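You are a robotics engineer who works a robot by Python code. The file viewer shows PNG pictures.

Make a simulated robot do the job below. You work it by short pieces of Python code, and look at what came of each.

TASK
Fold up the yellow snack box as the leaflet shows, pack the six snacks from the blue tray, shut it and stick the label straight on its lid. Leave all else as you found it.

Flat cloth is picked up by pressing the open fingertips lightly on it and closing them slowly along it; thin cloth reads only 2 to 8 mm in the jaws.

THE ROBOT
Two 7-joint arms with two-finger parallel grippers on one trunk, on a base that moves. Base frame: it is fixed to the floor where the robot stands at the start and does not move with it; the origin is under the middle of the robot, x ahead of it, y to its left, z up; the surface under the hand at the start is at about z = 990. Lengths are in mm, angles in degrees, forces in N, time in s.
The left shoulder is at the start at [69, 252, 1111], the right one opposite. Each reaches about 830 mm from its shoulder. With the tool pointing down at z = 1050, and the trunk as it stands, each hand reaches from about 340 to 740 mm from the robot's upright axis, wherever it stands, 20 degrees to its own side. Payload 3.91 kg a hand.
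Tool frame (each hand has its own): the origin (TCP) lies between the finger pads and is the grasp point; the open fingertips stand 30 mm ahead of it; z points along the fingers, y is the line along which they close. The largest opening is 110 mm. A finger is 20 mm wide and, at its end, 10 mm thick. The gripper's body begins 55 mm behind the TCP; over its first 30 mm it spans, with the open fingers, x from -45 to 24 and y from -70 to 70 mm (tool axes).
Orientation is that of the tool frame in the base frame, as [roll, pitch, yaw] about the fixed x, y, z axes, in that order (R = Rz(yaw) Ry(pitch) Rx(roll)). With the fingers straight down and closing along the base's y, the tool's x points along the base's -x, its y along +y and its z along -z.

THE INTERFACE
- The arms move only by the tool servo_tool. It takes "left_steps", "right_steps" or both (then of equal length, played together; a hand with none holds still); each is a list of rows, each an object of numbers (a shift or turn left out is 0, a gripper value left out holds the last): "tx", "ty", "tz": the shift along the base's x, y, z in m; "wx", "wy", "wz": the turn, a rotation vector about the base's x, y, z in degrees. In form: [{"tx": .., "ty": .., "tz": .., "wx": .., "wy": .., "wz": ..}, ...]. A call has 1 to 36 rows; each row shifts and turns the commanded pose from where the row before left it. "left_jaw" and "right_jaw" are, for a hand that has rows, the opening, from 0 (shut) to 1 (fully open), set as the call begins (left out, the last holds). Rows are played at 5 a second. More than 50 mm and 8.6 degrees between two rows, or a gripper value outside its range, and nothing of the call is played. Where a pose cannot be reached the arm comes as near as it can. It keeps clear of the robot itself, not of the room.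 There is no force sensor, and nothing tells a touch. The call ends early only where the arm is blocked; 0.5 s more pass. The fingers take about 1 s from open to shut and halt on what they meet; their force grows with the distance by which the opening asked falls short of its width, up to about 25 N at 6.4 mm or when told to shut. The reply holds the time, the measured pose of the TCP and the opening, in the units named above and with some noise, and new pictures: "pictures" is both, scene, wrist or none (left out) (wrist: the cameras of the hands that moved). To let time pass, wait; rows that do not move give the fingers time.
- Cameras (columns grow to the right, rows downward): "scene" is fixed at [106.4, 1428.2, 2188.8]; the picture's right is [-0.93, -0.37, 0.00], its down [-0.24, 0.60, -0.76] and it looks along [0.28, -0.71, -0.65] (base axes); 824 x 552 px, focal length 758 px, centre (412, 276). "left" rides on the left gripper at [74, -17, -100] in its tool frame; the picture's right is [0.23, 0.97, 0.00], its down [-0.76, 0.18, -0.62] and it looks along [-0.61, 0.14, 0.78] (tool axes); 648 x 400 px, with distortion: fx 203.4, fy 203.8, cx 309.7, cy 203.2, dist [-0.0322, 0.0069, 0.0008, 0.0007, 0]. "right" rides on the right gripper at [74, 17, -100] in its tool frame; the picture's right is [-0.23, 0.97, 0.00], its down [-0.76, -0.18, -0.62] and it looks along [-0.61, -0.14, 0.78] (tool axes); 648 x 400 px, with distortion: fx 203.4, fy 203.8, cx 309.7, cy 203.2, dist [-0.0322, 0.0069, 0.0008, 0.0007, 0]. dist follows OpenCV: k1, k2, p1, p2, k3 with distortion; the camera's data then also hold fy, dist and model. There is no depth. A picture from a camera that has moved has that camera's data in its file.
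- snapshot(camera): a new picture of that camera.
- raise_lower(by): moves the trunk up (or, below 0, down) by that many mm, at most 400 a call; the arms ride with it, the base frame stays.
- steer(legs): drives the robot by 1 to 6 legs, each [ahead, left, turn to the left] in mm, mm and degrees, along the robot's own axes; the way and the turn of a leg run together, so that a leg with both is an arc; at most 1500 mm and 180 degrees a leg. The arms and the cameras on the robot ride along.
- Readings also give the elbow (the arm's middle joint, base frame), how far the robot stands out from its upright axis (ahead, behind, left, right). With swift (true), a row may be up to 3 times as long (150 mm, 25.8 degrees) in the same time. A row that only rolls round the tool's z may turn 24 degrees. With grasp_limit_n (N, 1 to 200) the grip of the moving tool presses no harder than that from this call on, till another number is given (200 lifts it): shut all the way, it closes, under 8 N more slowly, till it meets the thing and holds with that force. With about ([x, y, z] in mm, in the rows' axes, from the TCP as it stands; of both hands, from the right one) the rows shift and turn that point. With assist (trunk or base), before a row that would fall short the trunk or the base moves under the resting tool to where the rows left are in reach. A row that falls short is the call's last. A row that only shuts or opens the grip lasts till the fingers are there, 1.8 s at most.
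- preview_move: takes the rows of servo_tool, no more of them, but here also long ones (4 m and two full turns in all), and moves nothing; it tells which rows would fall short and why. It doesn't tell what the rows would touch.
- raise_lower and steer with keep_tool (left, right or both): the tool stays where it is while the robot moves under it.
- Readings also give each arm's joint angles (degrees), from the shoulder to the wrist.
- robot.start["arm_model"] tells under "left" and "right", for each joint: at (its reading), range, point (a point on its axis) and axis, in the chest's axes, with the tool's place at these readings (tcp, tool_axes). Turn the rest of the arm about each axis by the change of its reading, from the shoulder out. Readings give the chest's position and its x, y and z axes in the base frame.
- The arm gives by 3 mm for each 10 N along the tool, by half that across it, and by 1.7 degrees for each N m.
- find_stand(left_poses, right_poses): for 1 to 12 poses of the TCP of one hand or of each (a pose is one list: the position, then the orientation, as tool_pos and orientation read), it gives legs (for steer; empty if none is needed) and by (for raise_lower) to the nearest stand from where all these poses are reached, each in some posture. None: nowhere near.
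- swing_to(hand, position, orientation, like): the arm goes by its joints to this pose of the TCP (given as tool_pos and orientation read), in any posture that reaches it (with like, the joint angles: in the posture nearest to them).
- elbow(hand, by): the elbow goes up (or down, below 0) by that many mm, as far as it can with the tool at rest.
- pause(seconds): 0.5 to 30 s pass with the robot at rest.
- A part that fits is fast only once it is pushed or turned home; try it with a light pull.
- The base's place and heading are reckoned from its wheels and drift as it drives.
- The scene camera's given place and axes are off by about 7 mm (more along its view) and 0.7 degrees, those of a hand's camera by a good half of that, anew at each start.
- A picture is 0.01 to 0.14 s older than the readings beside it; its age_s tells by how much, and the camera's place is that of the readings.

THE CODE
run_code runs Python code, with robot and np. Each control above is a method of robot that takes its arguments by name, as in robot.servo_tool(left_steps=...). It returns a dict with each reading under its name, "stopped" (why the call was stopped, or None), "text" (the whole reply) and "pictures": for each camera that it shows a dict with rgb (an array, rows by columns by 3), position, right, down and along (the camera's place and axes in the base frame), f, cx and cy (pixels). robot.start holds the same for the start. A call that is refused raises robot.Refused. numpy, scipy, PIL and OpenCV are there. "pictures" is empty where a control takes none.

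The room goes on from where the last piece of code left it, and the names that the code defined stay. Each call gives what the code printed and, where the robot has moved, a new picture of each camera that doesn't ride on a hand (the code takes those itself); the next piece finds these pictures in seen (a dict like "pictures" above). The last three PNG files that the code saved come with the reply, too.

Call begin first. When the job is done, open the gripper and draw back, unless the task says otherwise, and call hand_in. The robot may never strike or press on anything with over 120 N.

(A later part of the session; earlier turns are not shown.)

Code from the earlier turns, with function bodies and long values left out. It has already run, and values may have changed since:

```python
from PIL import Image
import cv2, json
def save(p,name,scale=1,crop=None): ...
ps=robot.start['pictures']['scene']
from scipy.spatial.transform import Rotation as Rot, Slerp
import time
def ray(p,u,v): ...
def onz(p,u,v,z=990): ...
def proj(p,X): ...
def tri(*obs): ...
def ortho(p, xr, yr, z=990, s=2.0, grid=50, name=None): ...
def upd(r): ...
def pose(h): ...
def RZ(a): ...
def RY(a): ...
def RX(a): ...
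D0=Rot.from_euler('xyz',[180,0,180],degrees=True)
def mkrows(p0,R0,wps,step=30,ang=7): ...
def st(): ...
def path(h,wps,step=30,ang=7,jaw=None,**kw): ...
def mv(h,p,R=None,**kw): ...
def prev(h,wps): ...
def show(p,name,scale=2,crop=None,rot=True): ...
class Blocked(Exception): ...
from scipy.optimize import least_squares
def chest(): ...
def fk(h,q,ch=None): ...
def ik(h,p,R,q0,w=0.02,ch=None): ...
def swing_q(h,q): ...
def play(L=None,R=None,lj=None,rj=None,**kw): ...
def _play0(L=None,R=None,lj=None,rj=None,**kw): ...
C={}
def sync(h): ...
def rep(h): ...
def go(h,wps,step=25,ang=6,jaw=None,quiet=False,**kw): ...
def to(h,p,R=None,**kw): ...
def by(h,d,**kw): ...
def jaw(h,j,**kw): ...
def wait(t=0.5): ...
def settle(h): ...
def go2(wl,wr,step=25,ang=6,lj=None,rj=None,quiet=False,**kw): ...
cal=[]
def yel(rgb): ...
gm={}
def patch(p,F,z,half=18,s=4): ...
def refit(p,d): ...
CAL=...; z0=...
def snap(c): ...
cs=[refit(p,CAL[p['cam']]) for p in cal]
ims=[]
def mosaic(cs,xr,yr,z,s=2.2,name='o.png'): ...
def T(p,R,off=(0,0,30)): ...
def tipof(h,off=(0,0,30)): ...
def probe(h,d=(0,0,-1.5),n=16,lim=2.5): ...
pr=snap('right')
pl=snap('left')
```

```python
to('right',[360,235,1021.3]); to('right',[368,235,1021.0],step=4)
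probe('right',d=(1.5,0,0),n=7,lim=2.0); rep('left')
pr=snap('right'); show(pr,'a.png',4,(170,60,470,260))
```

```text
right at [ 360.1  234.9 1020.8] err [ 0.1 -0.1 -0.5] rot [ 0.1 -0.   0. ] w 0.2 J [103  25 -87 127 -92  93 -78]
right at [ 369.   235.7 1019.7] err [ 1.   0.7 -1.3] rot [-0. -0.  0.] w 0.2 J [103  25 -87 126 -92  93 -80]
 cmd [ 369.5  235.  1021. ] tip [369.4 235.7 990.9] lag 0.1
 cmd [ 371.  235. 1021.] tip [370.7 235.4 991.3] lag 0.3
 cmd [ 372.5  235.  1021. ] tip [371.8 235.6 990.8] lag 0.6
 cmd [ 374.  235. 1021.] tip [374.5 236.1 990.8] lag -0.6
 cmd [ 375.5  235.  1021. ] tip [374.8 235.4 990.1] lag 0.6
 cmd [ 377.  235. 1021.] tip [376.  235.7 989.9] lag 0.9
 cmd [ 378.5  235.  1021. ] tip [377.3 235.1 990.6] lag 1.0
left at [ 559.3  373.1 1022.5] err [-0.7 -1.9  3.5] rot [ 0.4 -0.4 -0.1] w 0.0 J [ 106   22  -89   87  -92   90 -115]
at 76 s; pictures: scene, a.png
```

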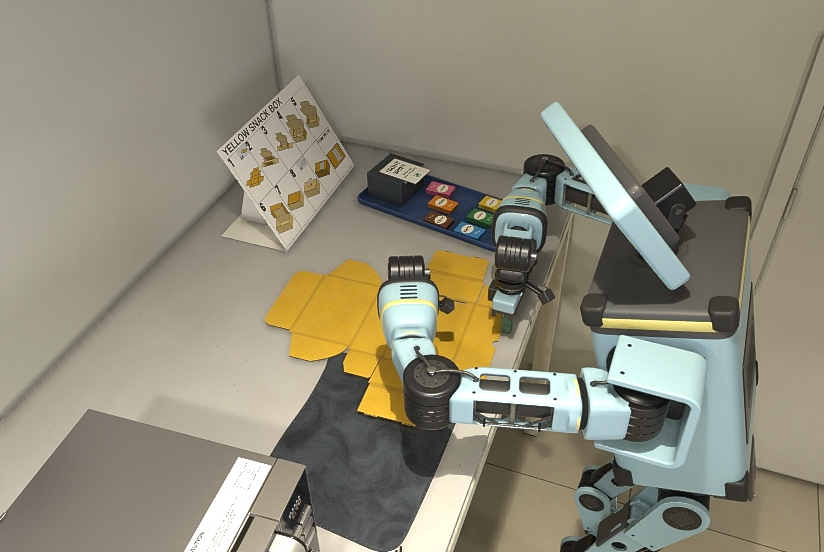

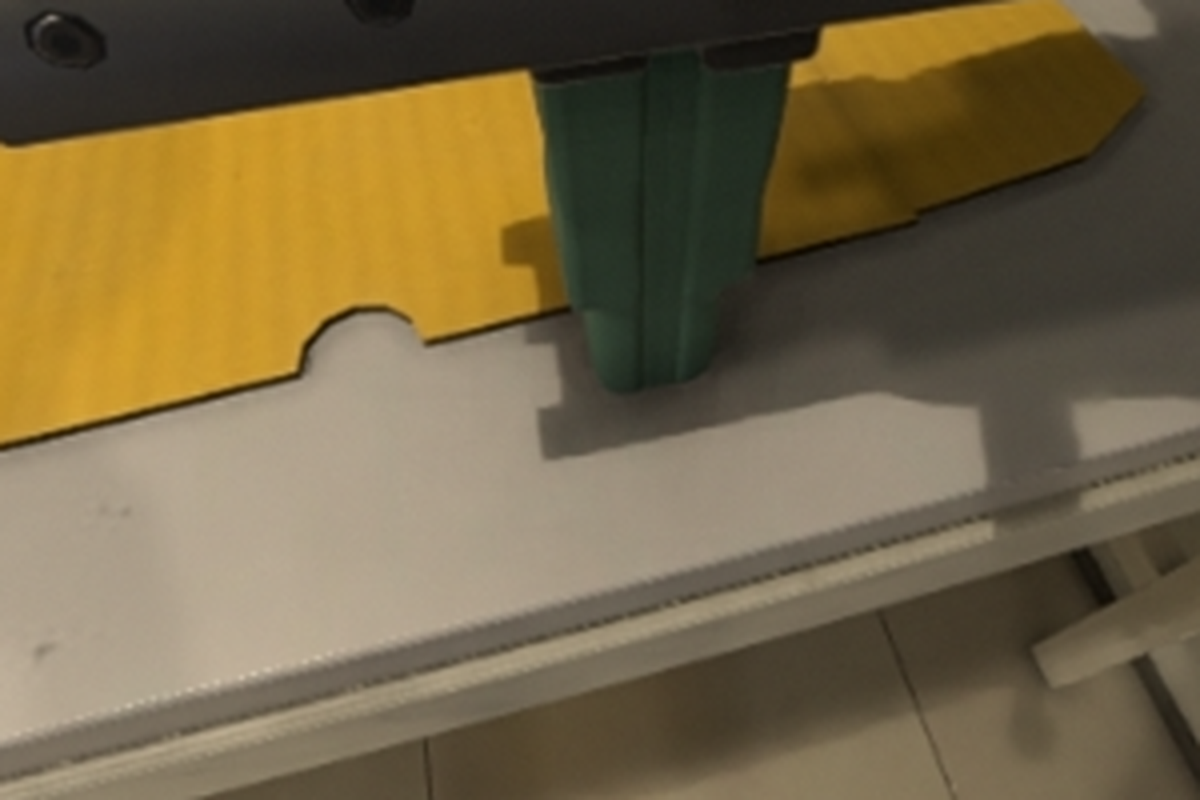

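```python
to('right',*T([360,235,1000],D0)); to('left',*T([560,375,1040],D0),jaw=None)
jaw('left',1)
# blank model: name:(parent, hinge point, hinge axis (positive = fold up/inward), polygon)
PN={'base':(None,None,None,[(-75,-112),(75,-112),(75,112),(-75,112)])}
PN['F']=('base',(-75,0),(0,1),[(-75,-110.5),(-152.5,-110.5),(-152.5,-11),(-145,-8),(-142,0),(-145,8),(-152.5,11),(-152.5,110.5),(-75,110.5)])
PN['B']=('base',(75,0),(0,-1),[(75,-110.5),(151.5,-110.5),(151.5,110.5),(75,110.5)])
PN['lid']=('B',(151.5,0),(0,-1),[(151.5,-103),(296,-103),(296,103),(151.5,103)])
PN['tuck']=('lid',(296,0),(0,-1),[(296,-98),(355,-98),(367,-93),(372,-81),(372,81),(367,93),(355,98),(296,98)])
for n,sg in(('L',1),('R',-1)):
    m=lambda L:[(u,v*sg) for u,v in L]
    PN['F'+n]=('F',(0,110.5*sg),(sg,0),m([(-77,110.5),(-77,177),(-80,180),(-132.5,180),(-146,155),(-151,110.5)]))
    PN['B'+n]=('B',(0,110.5*sg),(sg,0),m([(77,110.5),(77,177),(80,180),(135,180),(146,157),(150,110.5)]))
    PN['S'+n]=('base',(0,112*sg),(sg,0),m([(-75,112),(-75,190),(75,190),(75,112)]))
    PN['P'+n]=('S'+n,(0,190*sg),(sg,0),m([(-73,190),(-73,196.5),(73,196.5),(73,190)]))
    PN['I'+n]=('P'+n,(0,196.5*sg),(sg,0),m([(-71,196.5),(-69,274),(69,274),(71,196.5)]))
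    PN['W'+n]=('lid',(0,103*sg),(sg,0),m([(154,103),(157,120),(166,135),(190,158),(214,171),(264,171),(288,103)]))
ZB=992.5
def frames(m):
    Fm={}
    def get(n):
        if n in Fm: return Fm[n]
        par,hp,ax,_=PN[n]
        if par is None:
            Fm[n]=((RZ(m['yaw'])*RY(m.get('pitch',0))*RX(m.get('roll',0))).as_matrix(),np.array([m['x'],m['y'],m.get('z',ZB)]))
        else:
            R,t=get(par); hp3=np.array([*hp,0.]); Ri=Rot.from_rotvec(np.radians(m.get(n,0))*np.array([*ax,0.])).as_matrix()
            Fm[n]=(R@Ri,t+R@(hp3-Ri@hp3))
        return Fm[n]
    for n in PN: get(n)
    return Fm
def mp(m,n,uv,Fm=None):
    R,t=(Fm or frames(m))[n]; uv=np.atleast_2d(np.array(uv,float))
    if uv.shape[1]==2: uv=np.c_[uv,np.zeros(len(uv))]
    o=uv@R.T+t; return o[0] if len(o)==1 else o
def dens(poly,st_=6):
    P=np.array(poly,float); out=[]
    for a,b in zip(P,np.roll(P,-1,0)):
        n=max(1,int(np.linalg.norm(b-a)/st_)); out+=[a+(b-a)*i/n for i in range(n)]
    return np.array(out)
def view(p,name=None,m=None,scale=2.2,crop=None,pts=None,gain=1.0):
    im=np.clip(np.asarray(p['rgb'])*gain,0,255).astype(np.uint8); H,W=im.shape[:2]; rot=p.get('cam','scene')!='scene'
    im=cv2.resize(im,None,fx=scale,fy=scale,interpolation=cv2.INTER_CUBIC)
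    def px(X):
        d=np.atleast_2d(X)-p['position']; ok=(d@p['along'])/np.linalg.norm(d,axis=1)>0.4
        return (proj(p,X)+0.5)*scale-0.5,ok
    if m:
        Fm=frames(m)
        for n in PN:
            uv,ok=px(mp(m,n,dens(PN[n][3],4),Fm))
            for (u,v),o in zip(uv,ok):
                if o: cv2.circle(im,(int(round(u)),int(round(v))),1,(0,80,255),-1)
    if pts is not None:
        uv,ok=px(np.array(pts,float))
        for (u,v),o in zip(uv,ok):
            if o: cv2.circle(im,(int(round(u)),int(round(v))),3,(255,0,0),-1)
    if rot: im=im[::-1,::-1]
    if crop: im=im[int(crop[1]*scale):int(crop[3]*scale),int(crop[0]*scale):int(crop[2]*scale)]
    if name: Image.fromarray(np.ascontiguousarray(im)).save(name)
    return im
def unpx(p,u,v,scale=2.2,crop=None):
    u=(u+0.5)/scale+(crop[0] if crop else 0); v=(v+0.5)/scale+(crop[1] if crop else 0)
    if p.get('cam','scene')!='scene': u=648-u; v=400-v
    return u-0.5,v-0.5
M=dict(x=533.3,y=296.8,yaw=1.5)
view(cs[0],'a.png',M); view(cs[9],'b.png',M)
```

```text
right at [ 361.4  235.3 1030.2] err [1.4 0.3 0.2] rot [ 0.1  0.1 -0.1] w 0.2 J [103  25 -86 127 -91  94 -78]
left at [ 560.7  375.4 1072. ] err [0.7 0.4 2. ] rot [ 0.4 -0.2 -0.2] w 0.0 J [ 110   22  -86   87  -88   95 -115]
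at 79 s; pictures: scene, a.png, b.png
```

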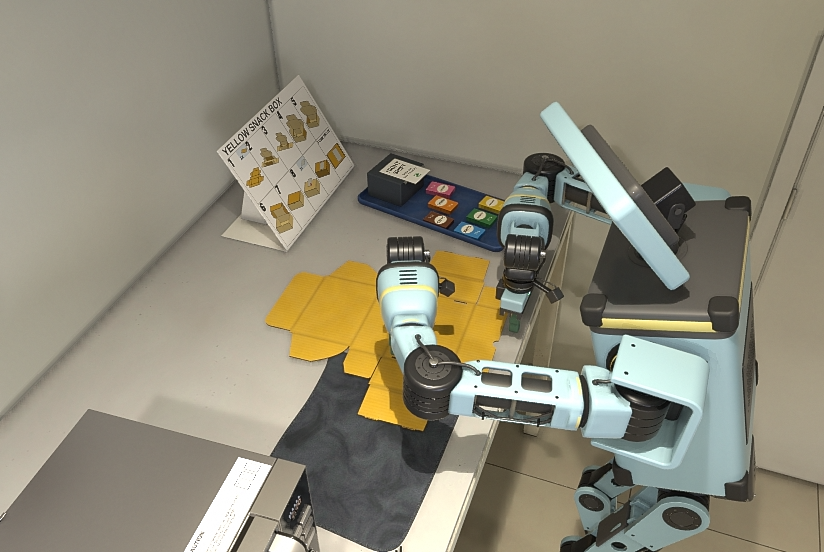

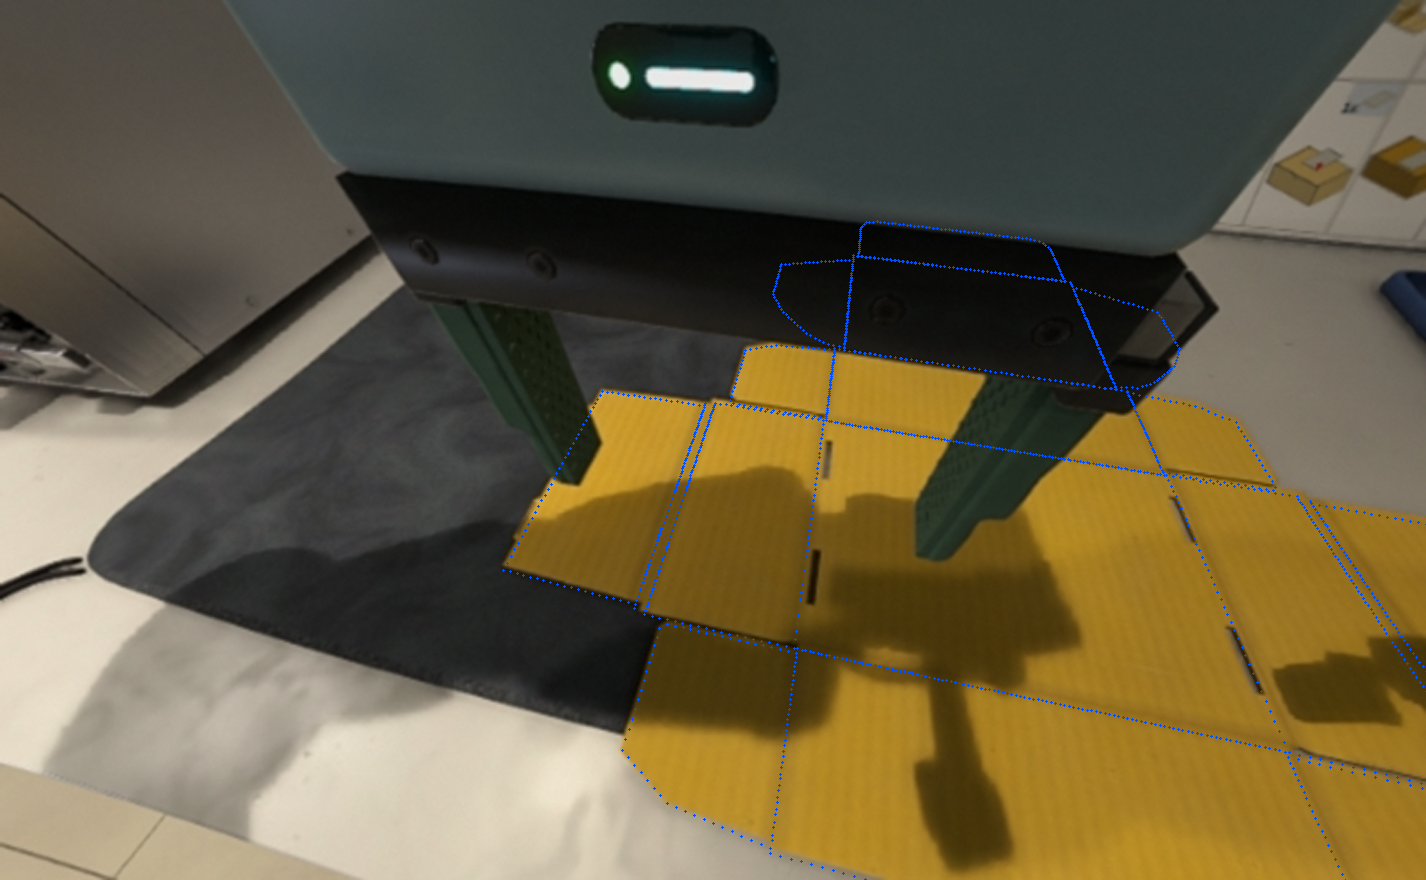

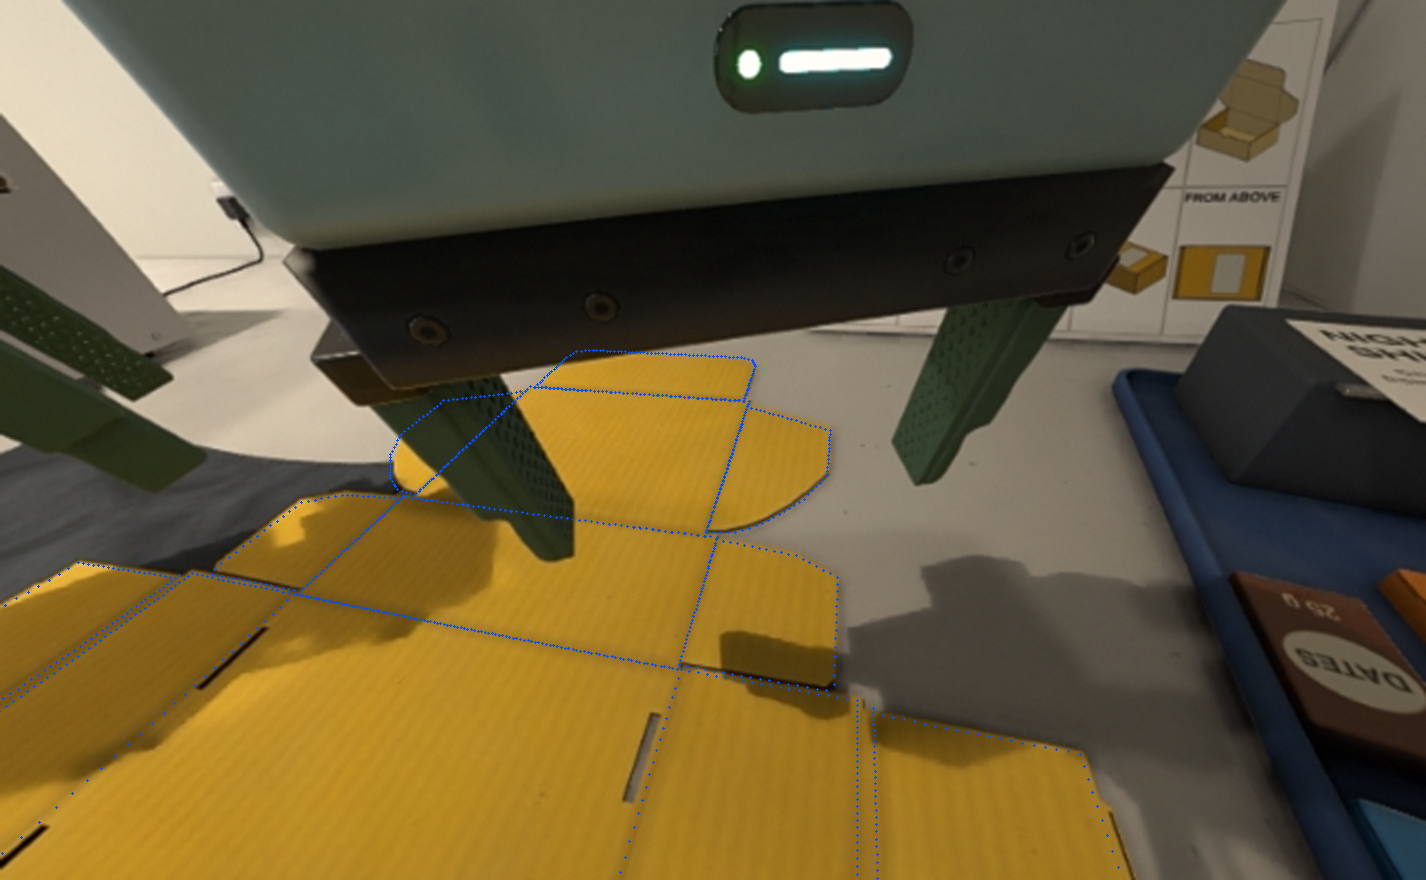

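```python
from scipy.spatial import cKDTree
DS={n:dens(PN[n][3],3) for n in PN}
def edges(p):
    if 'E' in p: return p['E']
    rgb=np.asarray(p['rgb']).astype(np.float32); Y=yel(rgb)
    Y=Y*((rgb[...,1]/(rgb[...,0]+1)>0.55)&(rgb[...,1]<rgb[...,0]))
    Yb=cv2.resize(Y.astype(np.float32),None,fx=3,fy=3,interpolation=cv2.INTER_LINEAR); Yb=cv2.GaussianBlur(Yb,(0,0),1.2)
    cn,_=cv2.findContours((Yb>0.55).astype(np.uint8),cv2.RETR_LIST,cv2.CHAIN_APPROX_NONE)
    P=np.vstack([c[:,0] for c in cn if len(c)>60])
    G=cv2.GaussianBlur(Yb,(0,0),3); gx=cv2.Sobel(G,cv2.CV_32F,1,0); gy=cv2.Sobel(G,cv2.CV_32F,0,1)
    N=-np.stack([gx[P[:,1],P[:,0]],gy[P[:,1],P[:,0]]],1); N/=np.linalg.norm(N,axis=1,keepdims=True)+1e-9
    P=(P+0.5)/3-0.5
    out=np.clip(np.round(P+3*N).astype(int),0,[rgb.shape[1]-1,rgb.shape[0]-1]); c=rgb[out[:,1],out[:,0]]
    ok=(P[:,0]>2)&(P[:,1]>2)&(P[:,0]<rgb.shape[1]-3)&(P[:,1]<rgb.shape[0]-3)&(c[:,1]<c[:,0]*1.12+3)
    if p.get('cam','scene')!='scene':
        u=P[:,0]; vlim=205+(u-150)*0.12 if p['cam']=='left' else 205+(480-u)*0.12
        ok&=P[:,1]<vlim
    p['E']=(P[ok],N[ok]); return p['E']
def silh(p,m):
    Fm=frames(m); H,W=np.asarray(p['rgb']).shape[:2]; mask=np.zeros((H*2,W*2),np.uint8); L=[]
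    for n in PN:
        X=mp(m,n,DS[n],Fm); d=X-p['position']; ca=(d@p['along'])/np.linalg.norm(d,axis=1); ok=ca>0.35
        if ok.sum()<3: continue
        uv=proj(p,X[ok]); cv2.fillPoly(mask,[np.round((uv*2+0.5)*8).astype(np.int32)],1,shift=3); L.append((n,DS[n][ok],uv))
    mask=cv2.morphologyEx(mask,cv2.MORPH_CLOSE,np.ones((5,5),np.uint8))
    G=cv2.GaussianBlur(mask.astype(np.float32),(0,0),2.5); gx=cv2.Sobel(G,cv2.CV_32F,1,0); gy=cv2.Sobel(G,cv2.CV_32F,0,1); out=[]
    for n,q,uv in L:
        ok=(uv[:,0]>3)&(uv[:,1]>3)&(uv[:,0]<W-4)&(uv[:,1]<H-4); q,uv=q[ok],uv[ok]
        i=np.round(uv*2+0.5).astype(int); g=G[i[:,1],i[:,0]]; ok=g<0.72
        N=-np.stack([gx[i[:,1],i[:,0]],gy[i[:,1],i[:,0]]],1); N/=np.linalg.norm(N,axis=1,keepdims=True)+1e-9
        if ok.any(): out.append((n,q[ok],uv[ok],N[ok]))
    return out
def match(p,m,rad):
    P,N=edges(p); tr=cKDTree(np.c_[P,N*rad*1.3]); out=[]
    for n,q,uv,Nm in silh(p,m):
        d,i=tr.query(np.c_[uv,Nm*rad*1.3]); ok=d<rad
        if ok.any(): out.append((n,q[ok],P[i[ok]],Nm[ok]))
    return out
def fit(pics,m,keys,rads=(14,10,7,5,4,3,3),verbose=True):
    m=dict(m); x0=np.array([m.get(k,ZB if k=='z' else 0) for k in keys],float)
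    for rad in rads:
        ms=[(p,match(p,m,rad)) for p in pics]
        def res(x):
            mm=dict(m); mm.update(zip(keys,x)); Fm=frames(mm); o=[(x-x0)*0.02]
            for p,L in ms:
                for n,q,P,N in L: o.append(((proj(p,mp(mm,n,q,Fm))-P)*N).sum(1))
            return np.concatenate(o)
        s=least_squares(res,[m.get(k,ZB if k=='z' else 0) for k in keys],loss='soft_l1',f_scale=max(0.7,rad/5),max_nfev=15)
        m.update(zip(keys,map(float,s.x)))
    if verbose:
        cnt={}
        for p,L in ms:
            for n,q,P,N in L: cnt[n]=cnt.get(n,0)+len(q)
        print({k:round(v,1) for k,v in m.items()},'res %.2f'%np.median(np.abs(s.fun)),cnt)
    return m
M0=fit(cs,M,['x','y','yaw','z'])
ps0=dict(ps); ps0['cam']='scene'
def refs(p,d):
    q=dict(p); dR=Rot.from_rotvec(np.radians(d[3:])).as_matrix(); q['position']=p['position']+d[:3]
    for k in('right','down','along'): q[k]=dR@p[k]
    return q
dsc=np.zeros(6); edges(ps0)
for rad in (16,12,8,5,3,3):
    L=match(refs(ps0,dsc),M0,rad)
    s=least_squares(lambda d:np.concatenate([((proj(refs(ps0,d),mp(M0,n,q))-P)*N).sum(1) for n,q,P,N in L]+[d[:3]/4,d[3:]/0.4]),dsc,loss='soft_l1'); dsc=s.x
print(np.round(dsc,2).tolist(),np.median(np.abs(s.fun)))
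def snap(c):
    p=dict(robot.snapshot(camera=c)['pictures'][c]); p['cam']=c
    if c=='scene': return refs(p,dsc)
    p['tool']=pose(c); return refit(p,CAL[c])
def snaps():
    global pl,pr,sc
    pl,pr,sc=snap('left'),snap('right'),snap('scene'); return [pl,pr,sc]
t=time.time(); M=fit(snaps(),dict(M0,x=538,y=297,yaw=4),['x','y','yaw']); print(time.time()-t)
view(sc,'a.png',M,4,(240,220,560,450))
```

```text
{'x': 534.0, 'y': 297.3, 'yaw': 1.4, 'z': 993.9} res 0.62 {'F': 392, 'FL': 221, 'BL': 255, 'SL': 59, 'PL': 27, 'IL': 449, 'BR': 257, 'SR': 55, 'PR': 25, 'IR': 429, 'FR': 214, 'WL': 306, 'WR': 304, 'B': 11, 'lid': 13, 'tuck': 46}
[0.15, 9.02, 2.01, 0.38, -0.38, 0.35] 0.4381368270460567
{'x': 536.2, 'y': 297.4, 'yaw': 3.7, 'z': 993.9} res 0.56 {'FL': 48, 'BL': 47, 'SL': 19, 'PL': 2, 'IL': 174, 'BR': 16, 'SR': 6, 'PR': 5, 'IR': 89, 'F': 112, 'FR': 35, 'lid': 8, 'tuck': 107, 'WL': 63, 'WR': 56}
6.440649747848511
at 79 s; pictures: a.png
```

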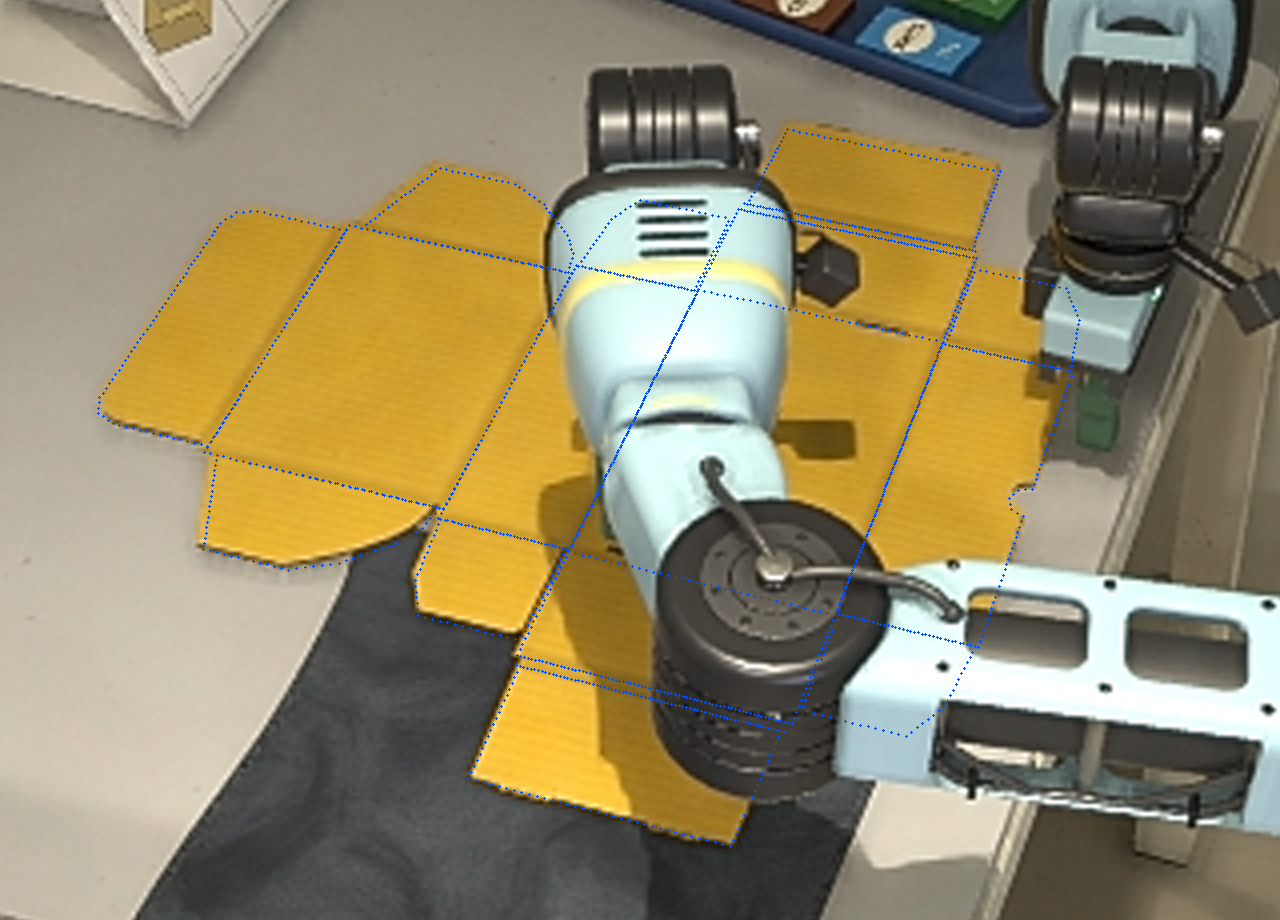

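```python
def B(u,v,z,m=None):
    m=m or M; q=RZ(m['yaw']).apply([u,v,0]); return np.array([m['x']+q[0],m['y']+q[1],z])
def RB(m=None): return RZ((m or M)['yaw'])
RL=RB()*RY(15)*D0
to('left',*T(B(30,25,1010),RL)); settle('left'); to('left',*T(B(30,25,990.5),RL),step=5)
Rr=RB()*D0; KO=(-9,0,30)
to('right',*T(B(-160,-35,997),Rr,KO)); settle('right')
go('right',[T(B(-160,-35,991.2),Rr,KO),T(B(-150,-35,991.2),Rr,KO)],step=3)
L=77.5
def arcF(ths,v=-35,dl=2.5):
    return [T(B(-75-(L-dl)*np.cos(np.radians(t)),v,991.2+L*np.sin(np.radians(t))-max(0,t-30)/45*15),Rr,KO) for t in ths]
go('right',arcF([3,6,10,15,20,25]),step=5)
snaps(); view(pr,'a.png',M); view(pl,'b.png',M)
```

```text
left at [ 570.8  323.5 1038.3] err [-1.5 -1.3 -0.7] rot [ 0.1 -0.1 -0.4] w 109.7 J [ 105    8  -86   63  -80  100 -120]
left at [ 572.1  324.7 1040.5] err [-0.2 -0.1  1.5] rot [ 0.1 -0.3 -0.2] w 109.7 J [ 105    8  -86   62  -80  100 -120]
left at [ 573.   325.4 1023.9] err [0.7 0.6 4.4] rot [-0.   0.1 -0.1] w 109.6 J [ 104    8  -87   61  -81   99 -121]
right at [ 370.2  252.4 1025.6] err [ 0.3  0.9 -1.4] rot [ 0.1  0.2 -0.1] w 0.2 J [103  22 -88 123 -92  93 -83]
right at [ 370.6  250.4 1025.6] err [ 0.7 -1.1 -1.4] rot [ 0.1 -0.1  0.4] w 0.2 J [103  22 -87 123 -92  93 -83]
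right at [ 378.1  252.9 1021.9] err [-1.7  0.8  0.7] rot [-0.   0.4  0.2] w 0.2 J [103  22 -88 121 -92  92 -85]
right at [ 387.7  250.5 1054.8] err [ 0.8 -2.1  0.8] rot [0.1 0.  0.3] w 0.2 J [106  22 -84 120 -88  95 -86]
at 88 s; pictures: scene, a.png, b.png
```

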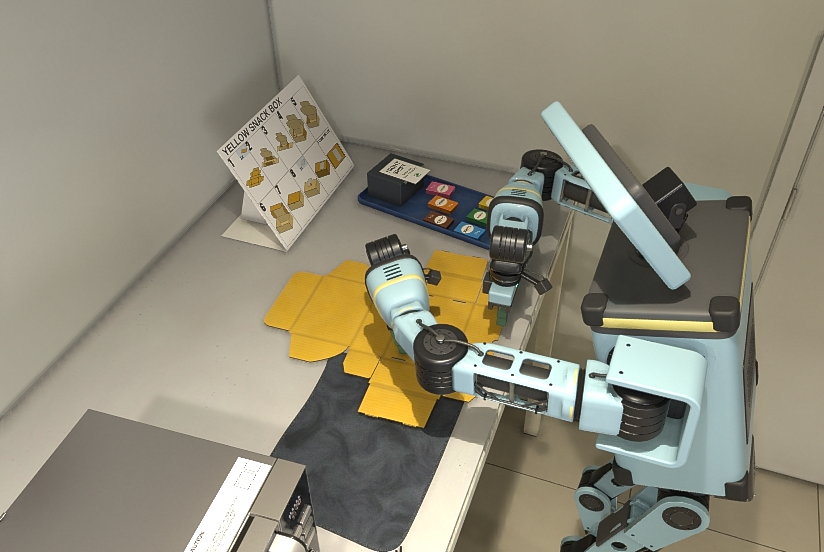

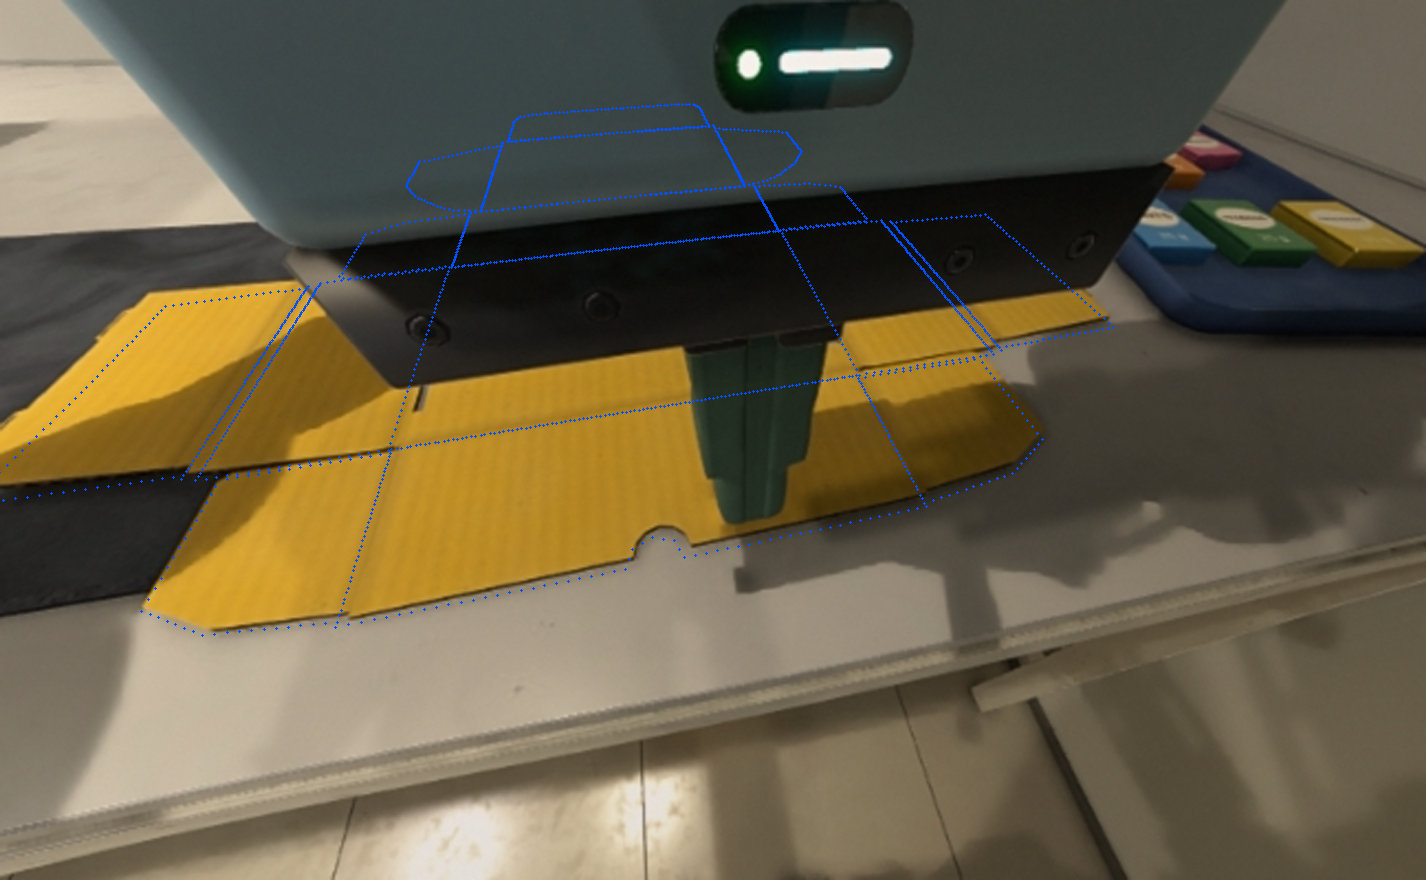

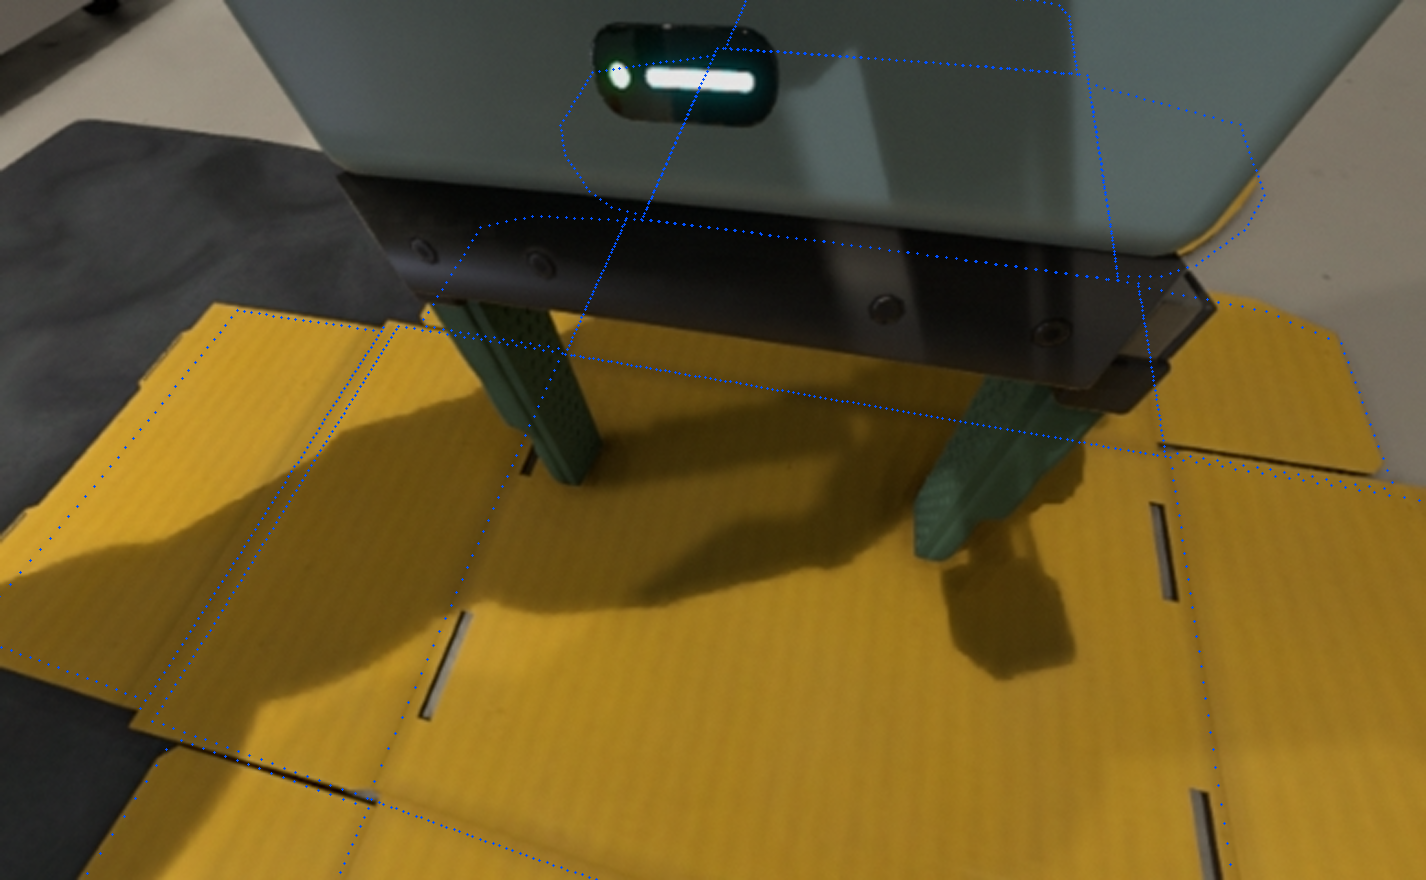

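```python
M1=fit([pl,pr,sc],M,['x','y','yaw','z','F','SL','SR','B'])
view(pr,'a.png',None,5,(200,170,480,300))
view(pr,'b.png',M1)
```

```text
{'x': 538.7, 'y': 296.9, 'yaw': 4.5, 'z': 996.0, 'F': 0.3, 'SL': 2.4, 'SR': 0.9, 'B': 0.4} res 0.46 {'FL': 86, 'SL': 26, 'IL': 160, 'SR': 5, 'F': 95, 'PL': 5, 'FR': 40, 'lid': 5, 'tuck': 107, 'BL': 37, 'WL': 65, 'PR': 4, 'IR': 94, 'WR': 44}
at 88 s; pictures: a.png, b.png
```

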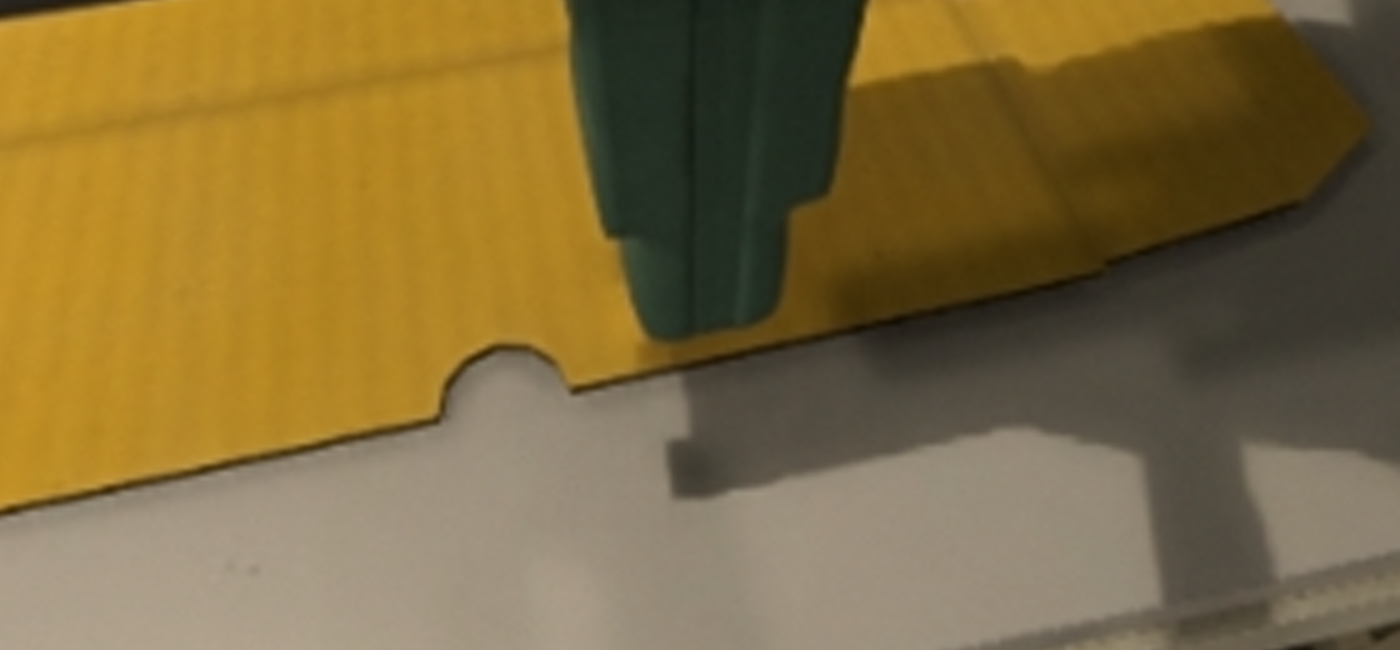

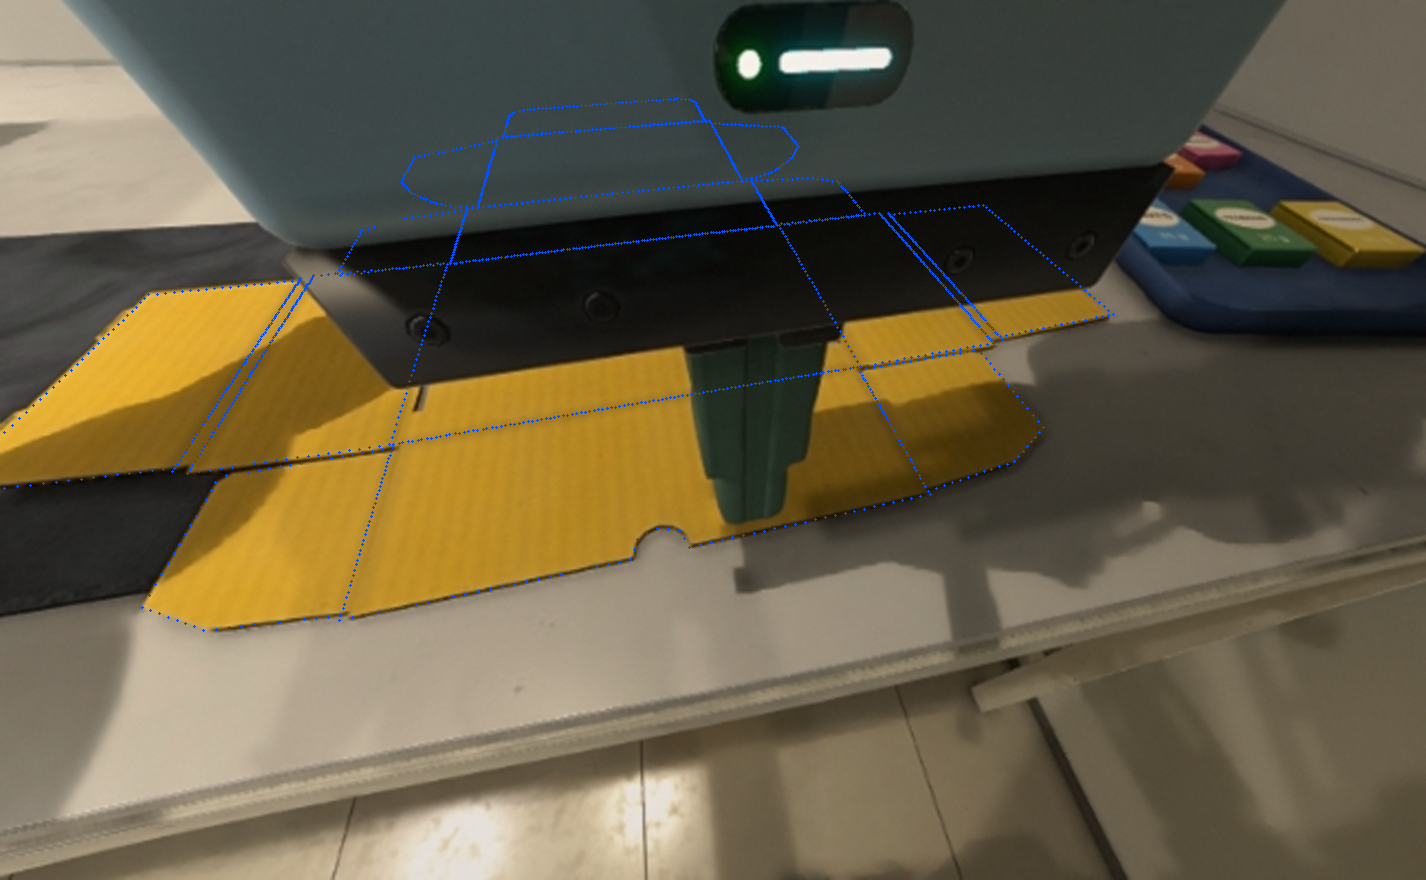

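```python
M=dict(M,x=M1['x'],y=M1['y'],yaw=M1['yaw'])
by('left',[0,0,-2.5])
Rr=RB()*D0; KO=(-10,0,30)
to('right',*T(B(-160,-35,1010),Rr,KO)); to('right',*T(B(-158,-35,995),Rr,KO)); settle('right')
go('right',[T(B(-158,-35,990.3),Rr,KO),T(B(-155,-35,990.3),Rr,KO)],step=3)
go('right',[T(B(u,-35,z),Rr,KO) for u,z in [(-152.5,990.3),(-150.5,990.5),(-149,993),(-147.7,997),(-146.3,1002),(-144.5,1008)]],step=8)
rep('left')
snaps(); M1=fit([pl,pr,sc],dict(M,F=8,z=994),['x','y','yaw','z','F','SL','SR','B']); view(pr,'a.png',M1)
```

```text
left at [ 574.4  324.9 1023.9] err [2.1 0.1 6.9] rot [-0.   0.   0.1] w 109.6 J [ 104    8  -87   61  -81   99 -122]
right at [ 372.3  248.  1039. ] err [ 0.4 -0.8 -1. ] rot [-0. -0.  0.] w 0.2 J [104  22 -86 123 -90  94 -84]
right at [ 373.8  247.9 1025.7] err [-0.1 -1.1  0.7] rot [-0. -0.  0.] w 0.2 J [103  22 -87 123 -92  93 -84]
right at [ 374.1  248.6 1025.2] err [ 0.2 -0.4  0.2] rot [-0.  -0.   0.1] w 0.2 J [103  22 -87 123 -92  93 -84]
right at [ 378.3  250.4 1019.3] err [ 1.4  1.2 -1. ] rot [-0.  -0.   0.1] w 0.2 J [102  22 -88 122 -93  93 -85]
right at [ 389.1  251.9 1035.9] err [ 1.7  1.9 -2.1] rot [-0.5 -0.   0. ] w 0.2 J [104  22 -86 120 -90  94 -87]
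left at [ 575.3  324.  1023.7] err [ 3.  -0.8  6.7] rot [ 0.1 -0.2  0. ] w 109.6 J [ 104    8  -87   61  -81   99 -122]
{'x': 541.3, 'y': 296.8, 'yaw': 5.3, 'z': 995.7, 'F': -0.3, 'SL': 2.2, 'SR': 1.3, 'B': 0.3} res 0.47 {'FL': 69, 'SL': 16, 'IL': 139, 'SR': 6, 'F': 80, 'FR': 36, 'lid': 7, 'tuck': 106, 'BL': 38, 'PL': 4, 'WL': 65, 'PR': 2, 'IR': 96, 'WR': 45}
at 94 s; pictures: scene, a.png
```

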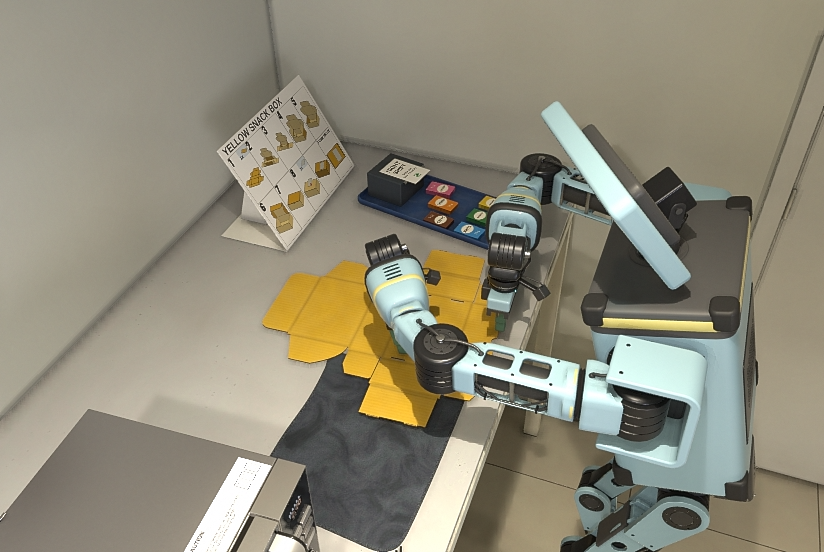

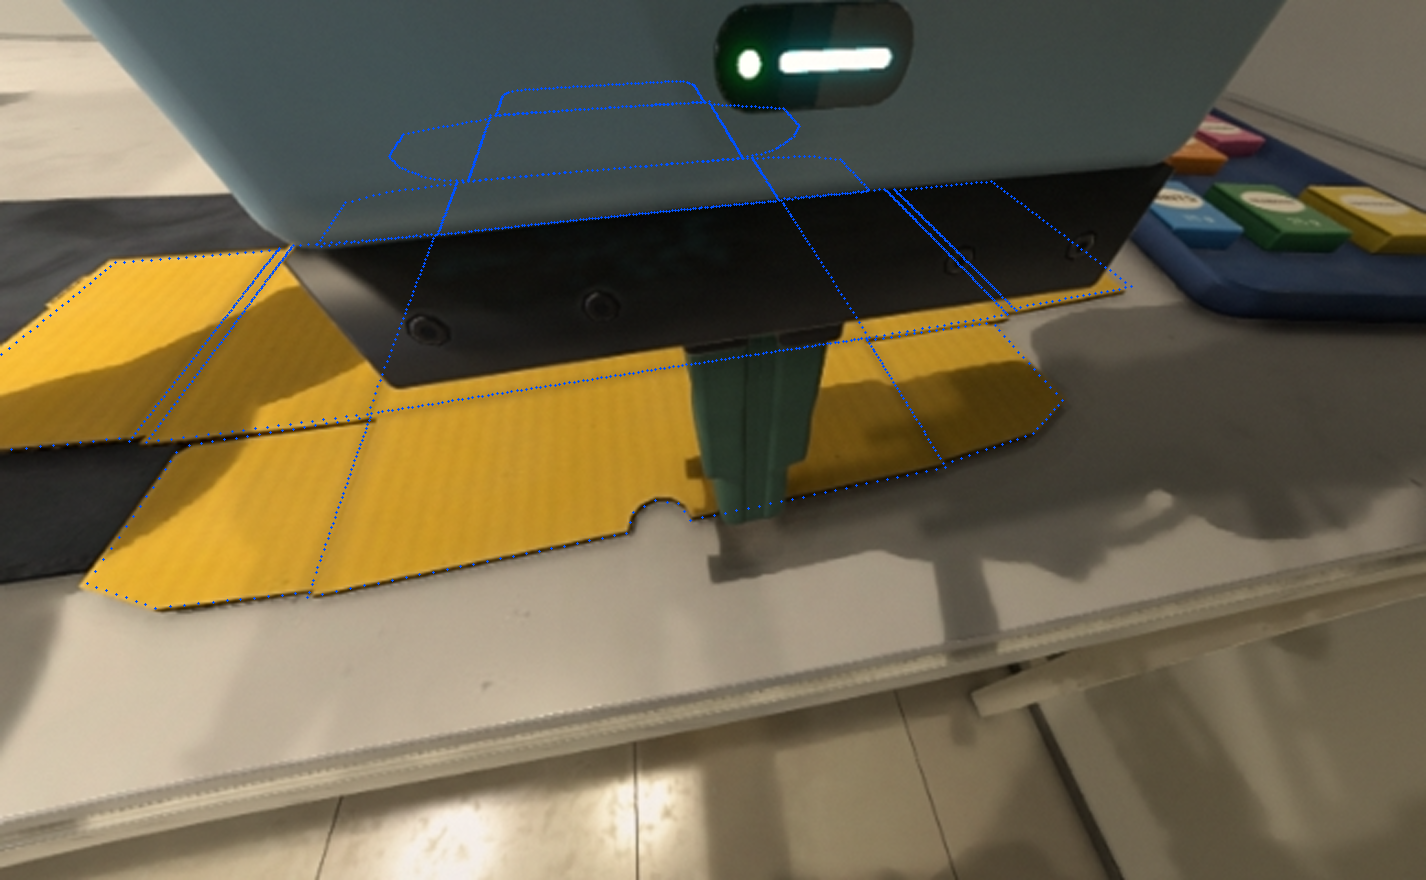

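```python
M=dict(M,x=M1['x'],y=M1['y'],yaw=M1['yaw'])
to('right',*T(B(-160,-45,1040),Rr,KO))
Rr=RB()*RY(-10)*RZ(-90)*D0; PO=(0,-30,30)
to('right',*T(B(-160,-45,1020),Rr,PO),jaw=60/110); to('right',*T(B(-160,-45,999),Rr,PO)); settle('right')
probe('right',d=(0,0,-1.2),lim=1.8); print(tipof('right',PO))
pr=snap('right'); view(pr,'a.png',M,3)
```

```text
right at [ 377.3  236.4 1068.4] err [ 1.1  0.1 -1.6] rot [-0.4 -0.   0. ] w 0.2 J [107  24 -83 123 -86  96 -85]
right at [ 413.   240.7 1053.8] err [ 2.6  1.3 -1. ] rot [ 0.1  0.2 -0. ] w 59.7 J [107  24 -86 123 -98  94   2]
right at [ 413.4  240.4 1033.8] err [3. 1. 0.] rot [0.1 0.2 0.1] w 59.7 J [ 105   24  -88  123 -100   92    2]
right at [ 409.4  239.4 1033.3] err [-1.   0.  -0.5] rot [0.1 0.2 0.2] w 59.7 J [ 105   25  -88  124 -100   93    3]
 cmd [ 410.4  239.4 1032.6] tip [ 415.2  239.7 1004.5] lag 1.5
 cmd [ 410.4  239.4 1031.4] tip [ 413.8  240.7 1003. ] lag 1.2
 cmd [ 410.4  239.4 1030.2] tip [ 413.6  238.9 1000.2] lag -0.4
 cmd [ 410.4  239.4 1029. ] tip [412.6 241.1 998.4] lag -1.0
 cmd [ 410.4  239.4 1027.8] tip [413.4 239.1 998.5] lag 0.3
 cmd [ 410.4  239.4 1026.6] tip [413.6 239.  997. ] lag 0.0
 cmd [ 410.4  239.4 1025.4] tip [413.5 239.1 996.9] lag 1.1
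 cmd [ 410.4  239.4 1024.2] tip [413.6 239.1 996.8] lag 2.2
 cmd [ 410.4  239.4 1023. ] tip [413.3 239.1 996.6] lag 3.2
 cmd [ 410.4  239.4 1021.8] tip [413.5 239.1 996.5] lag 4.3
[384.  236.3 991.6]
at 105 s; pictures: scene, a.png
```

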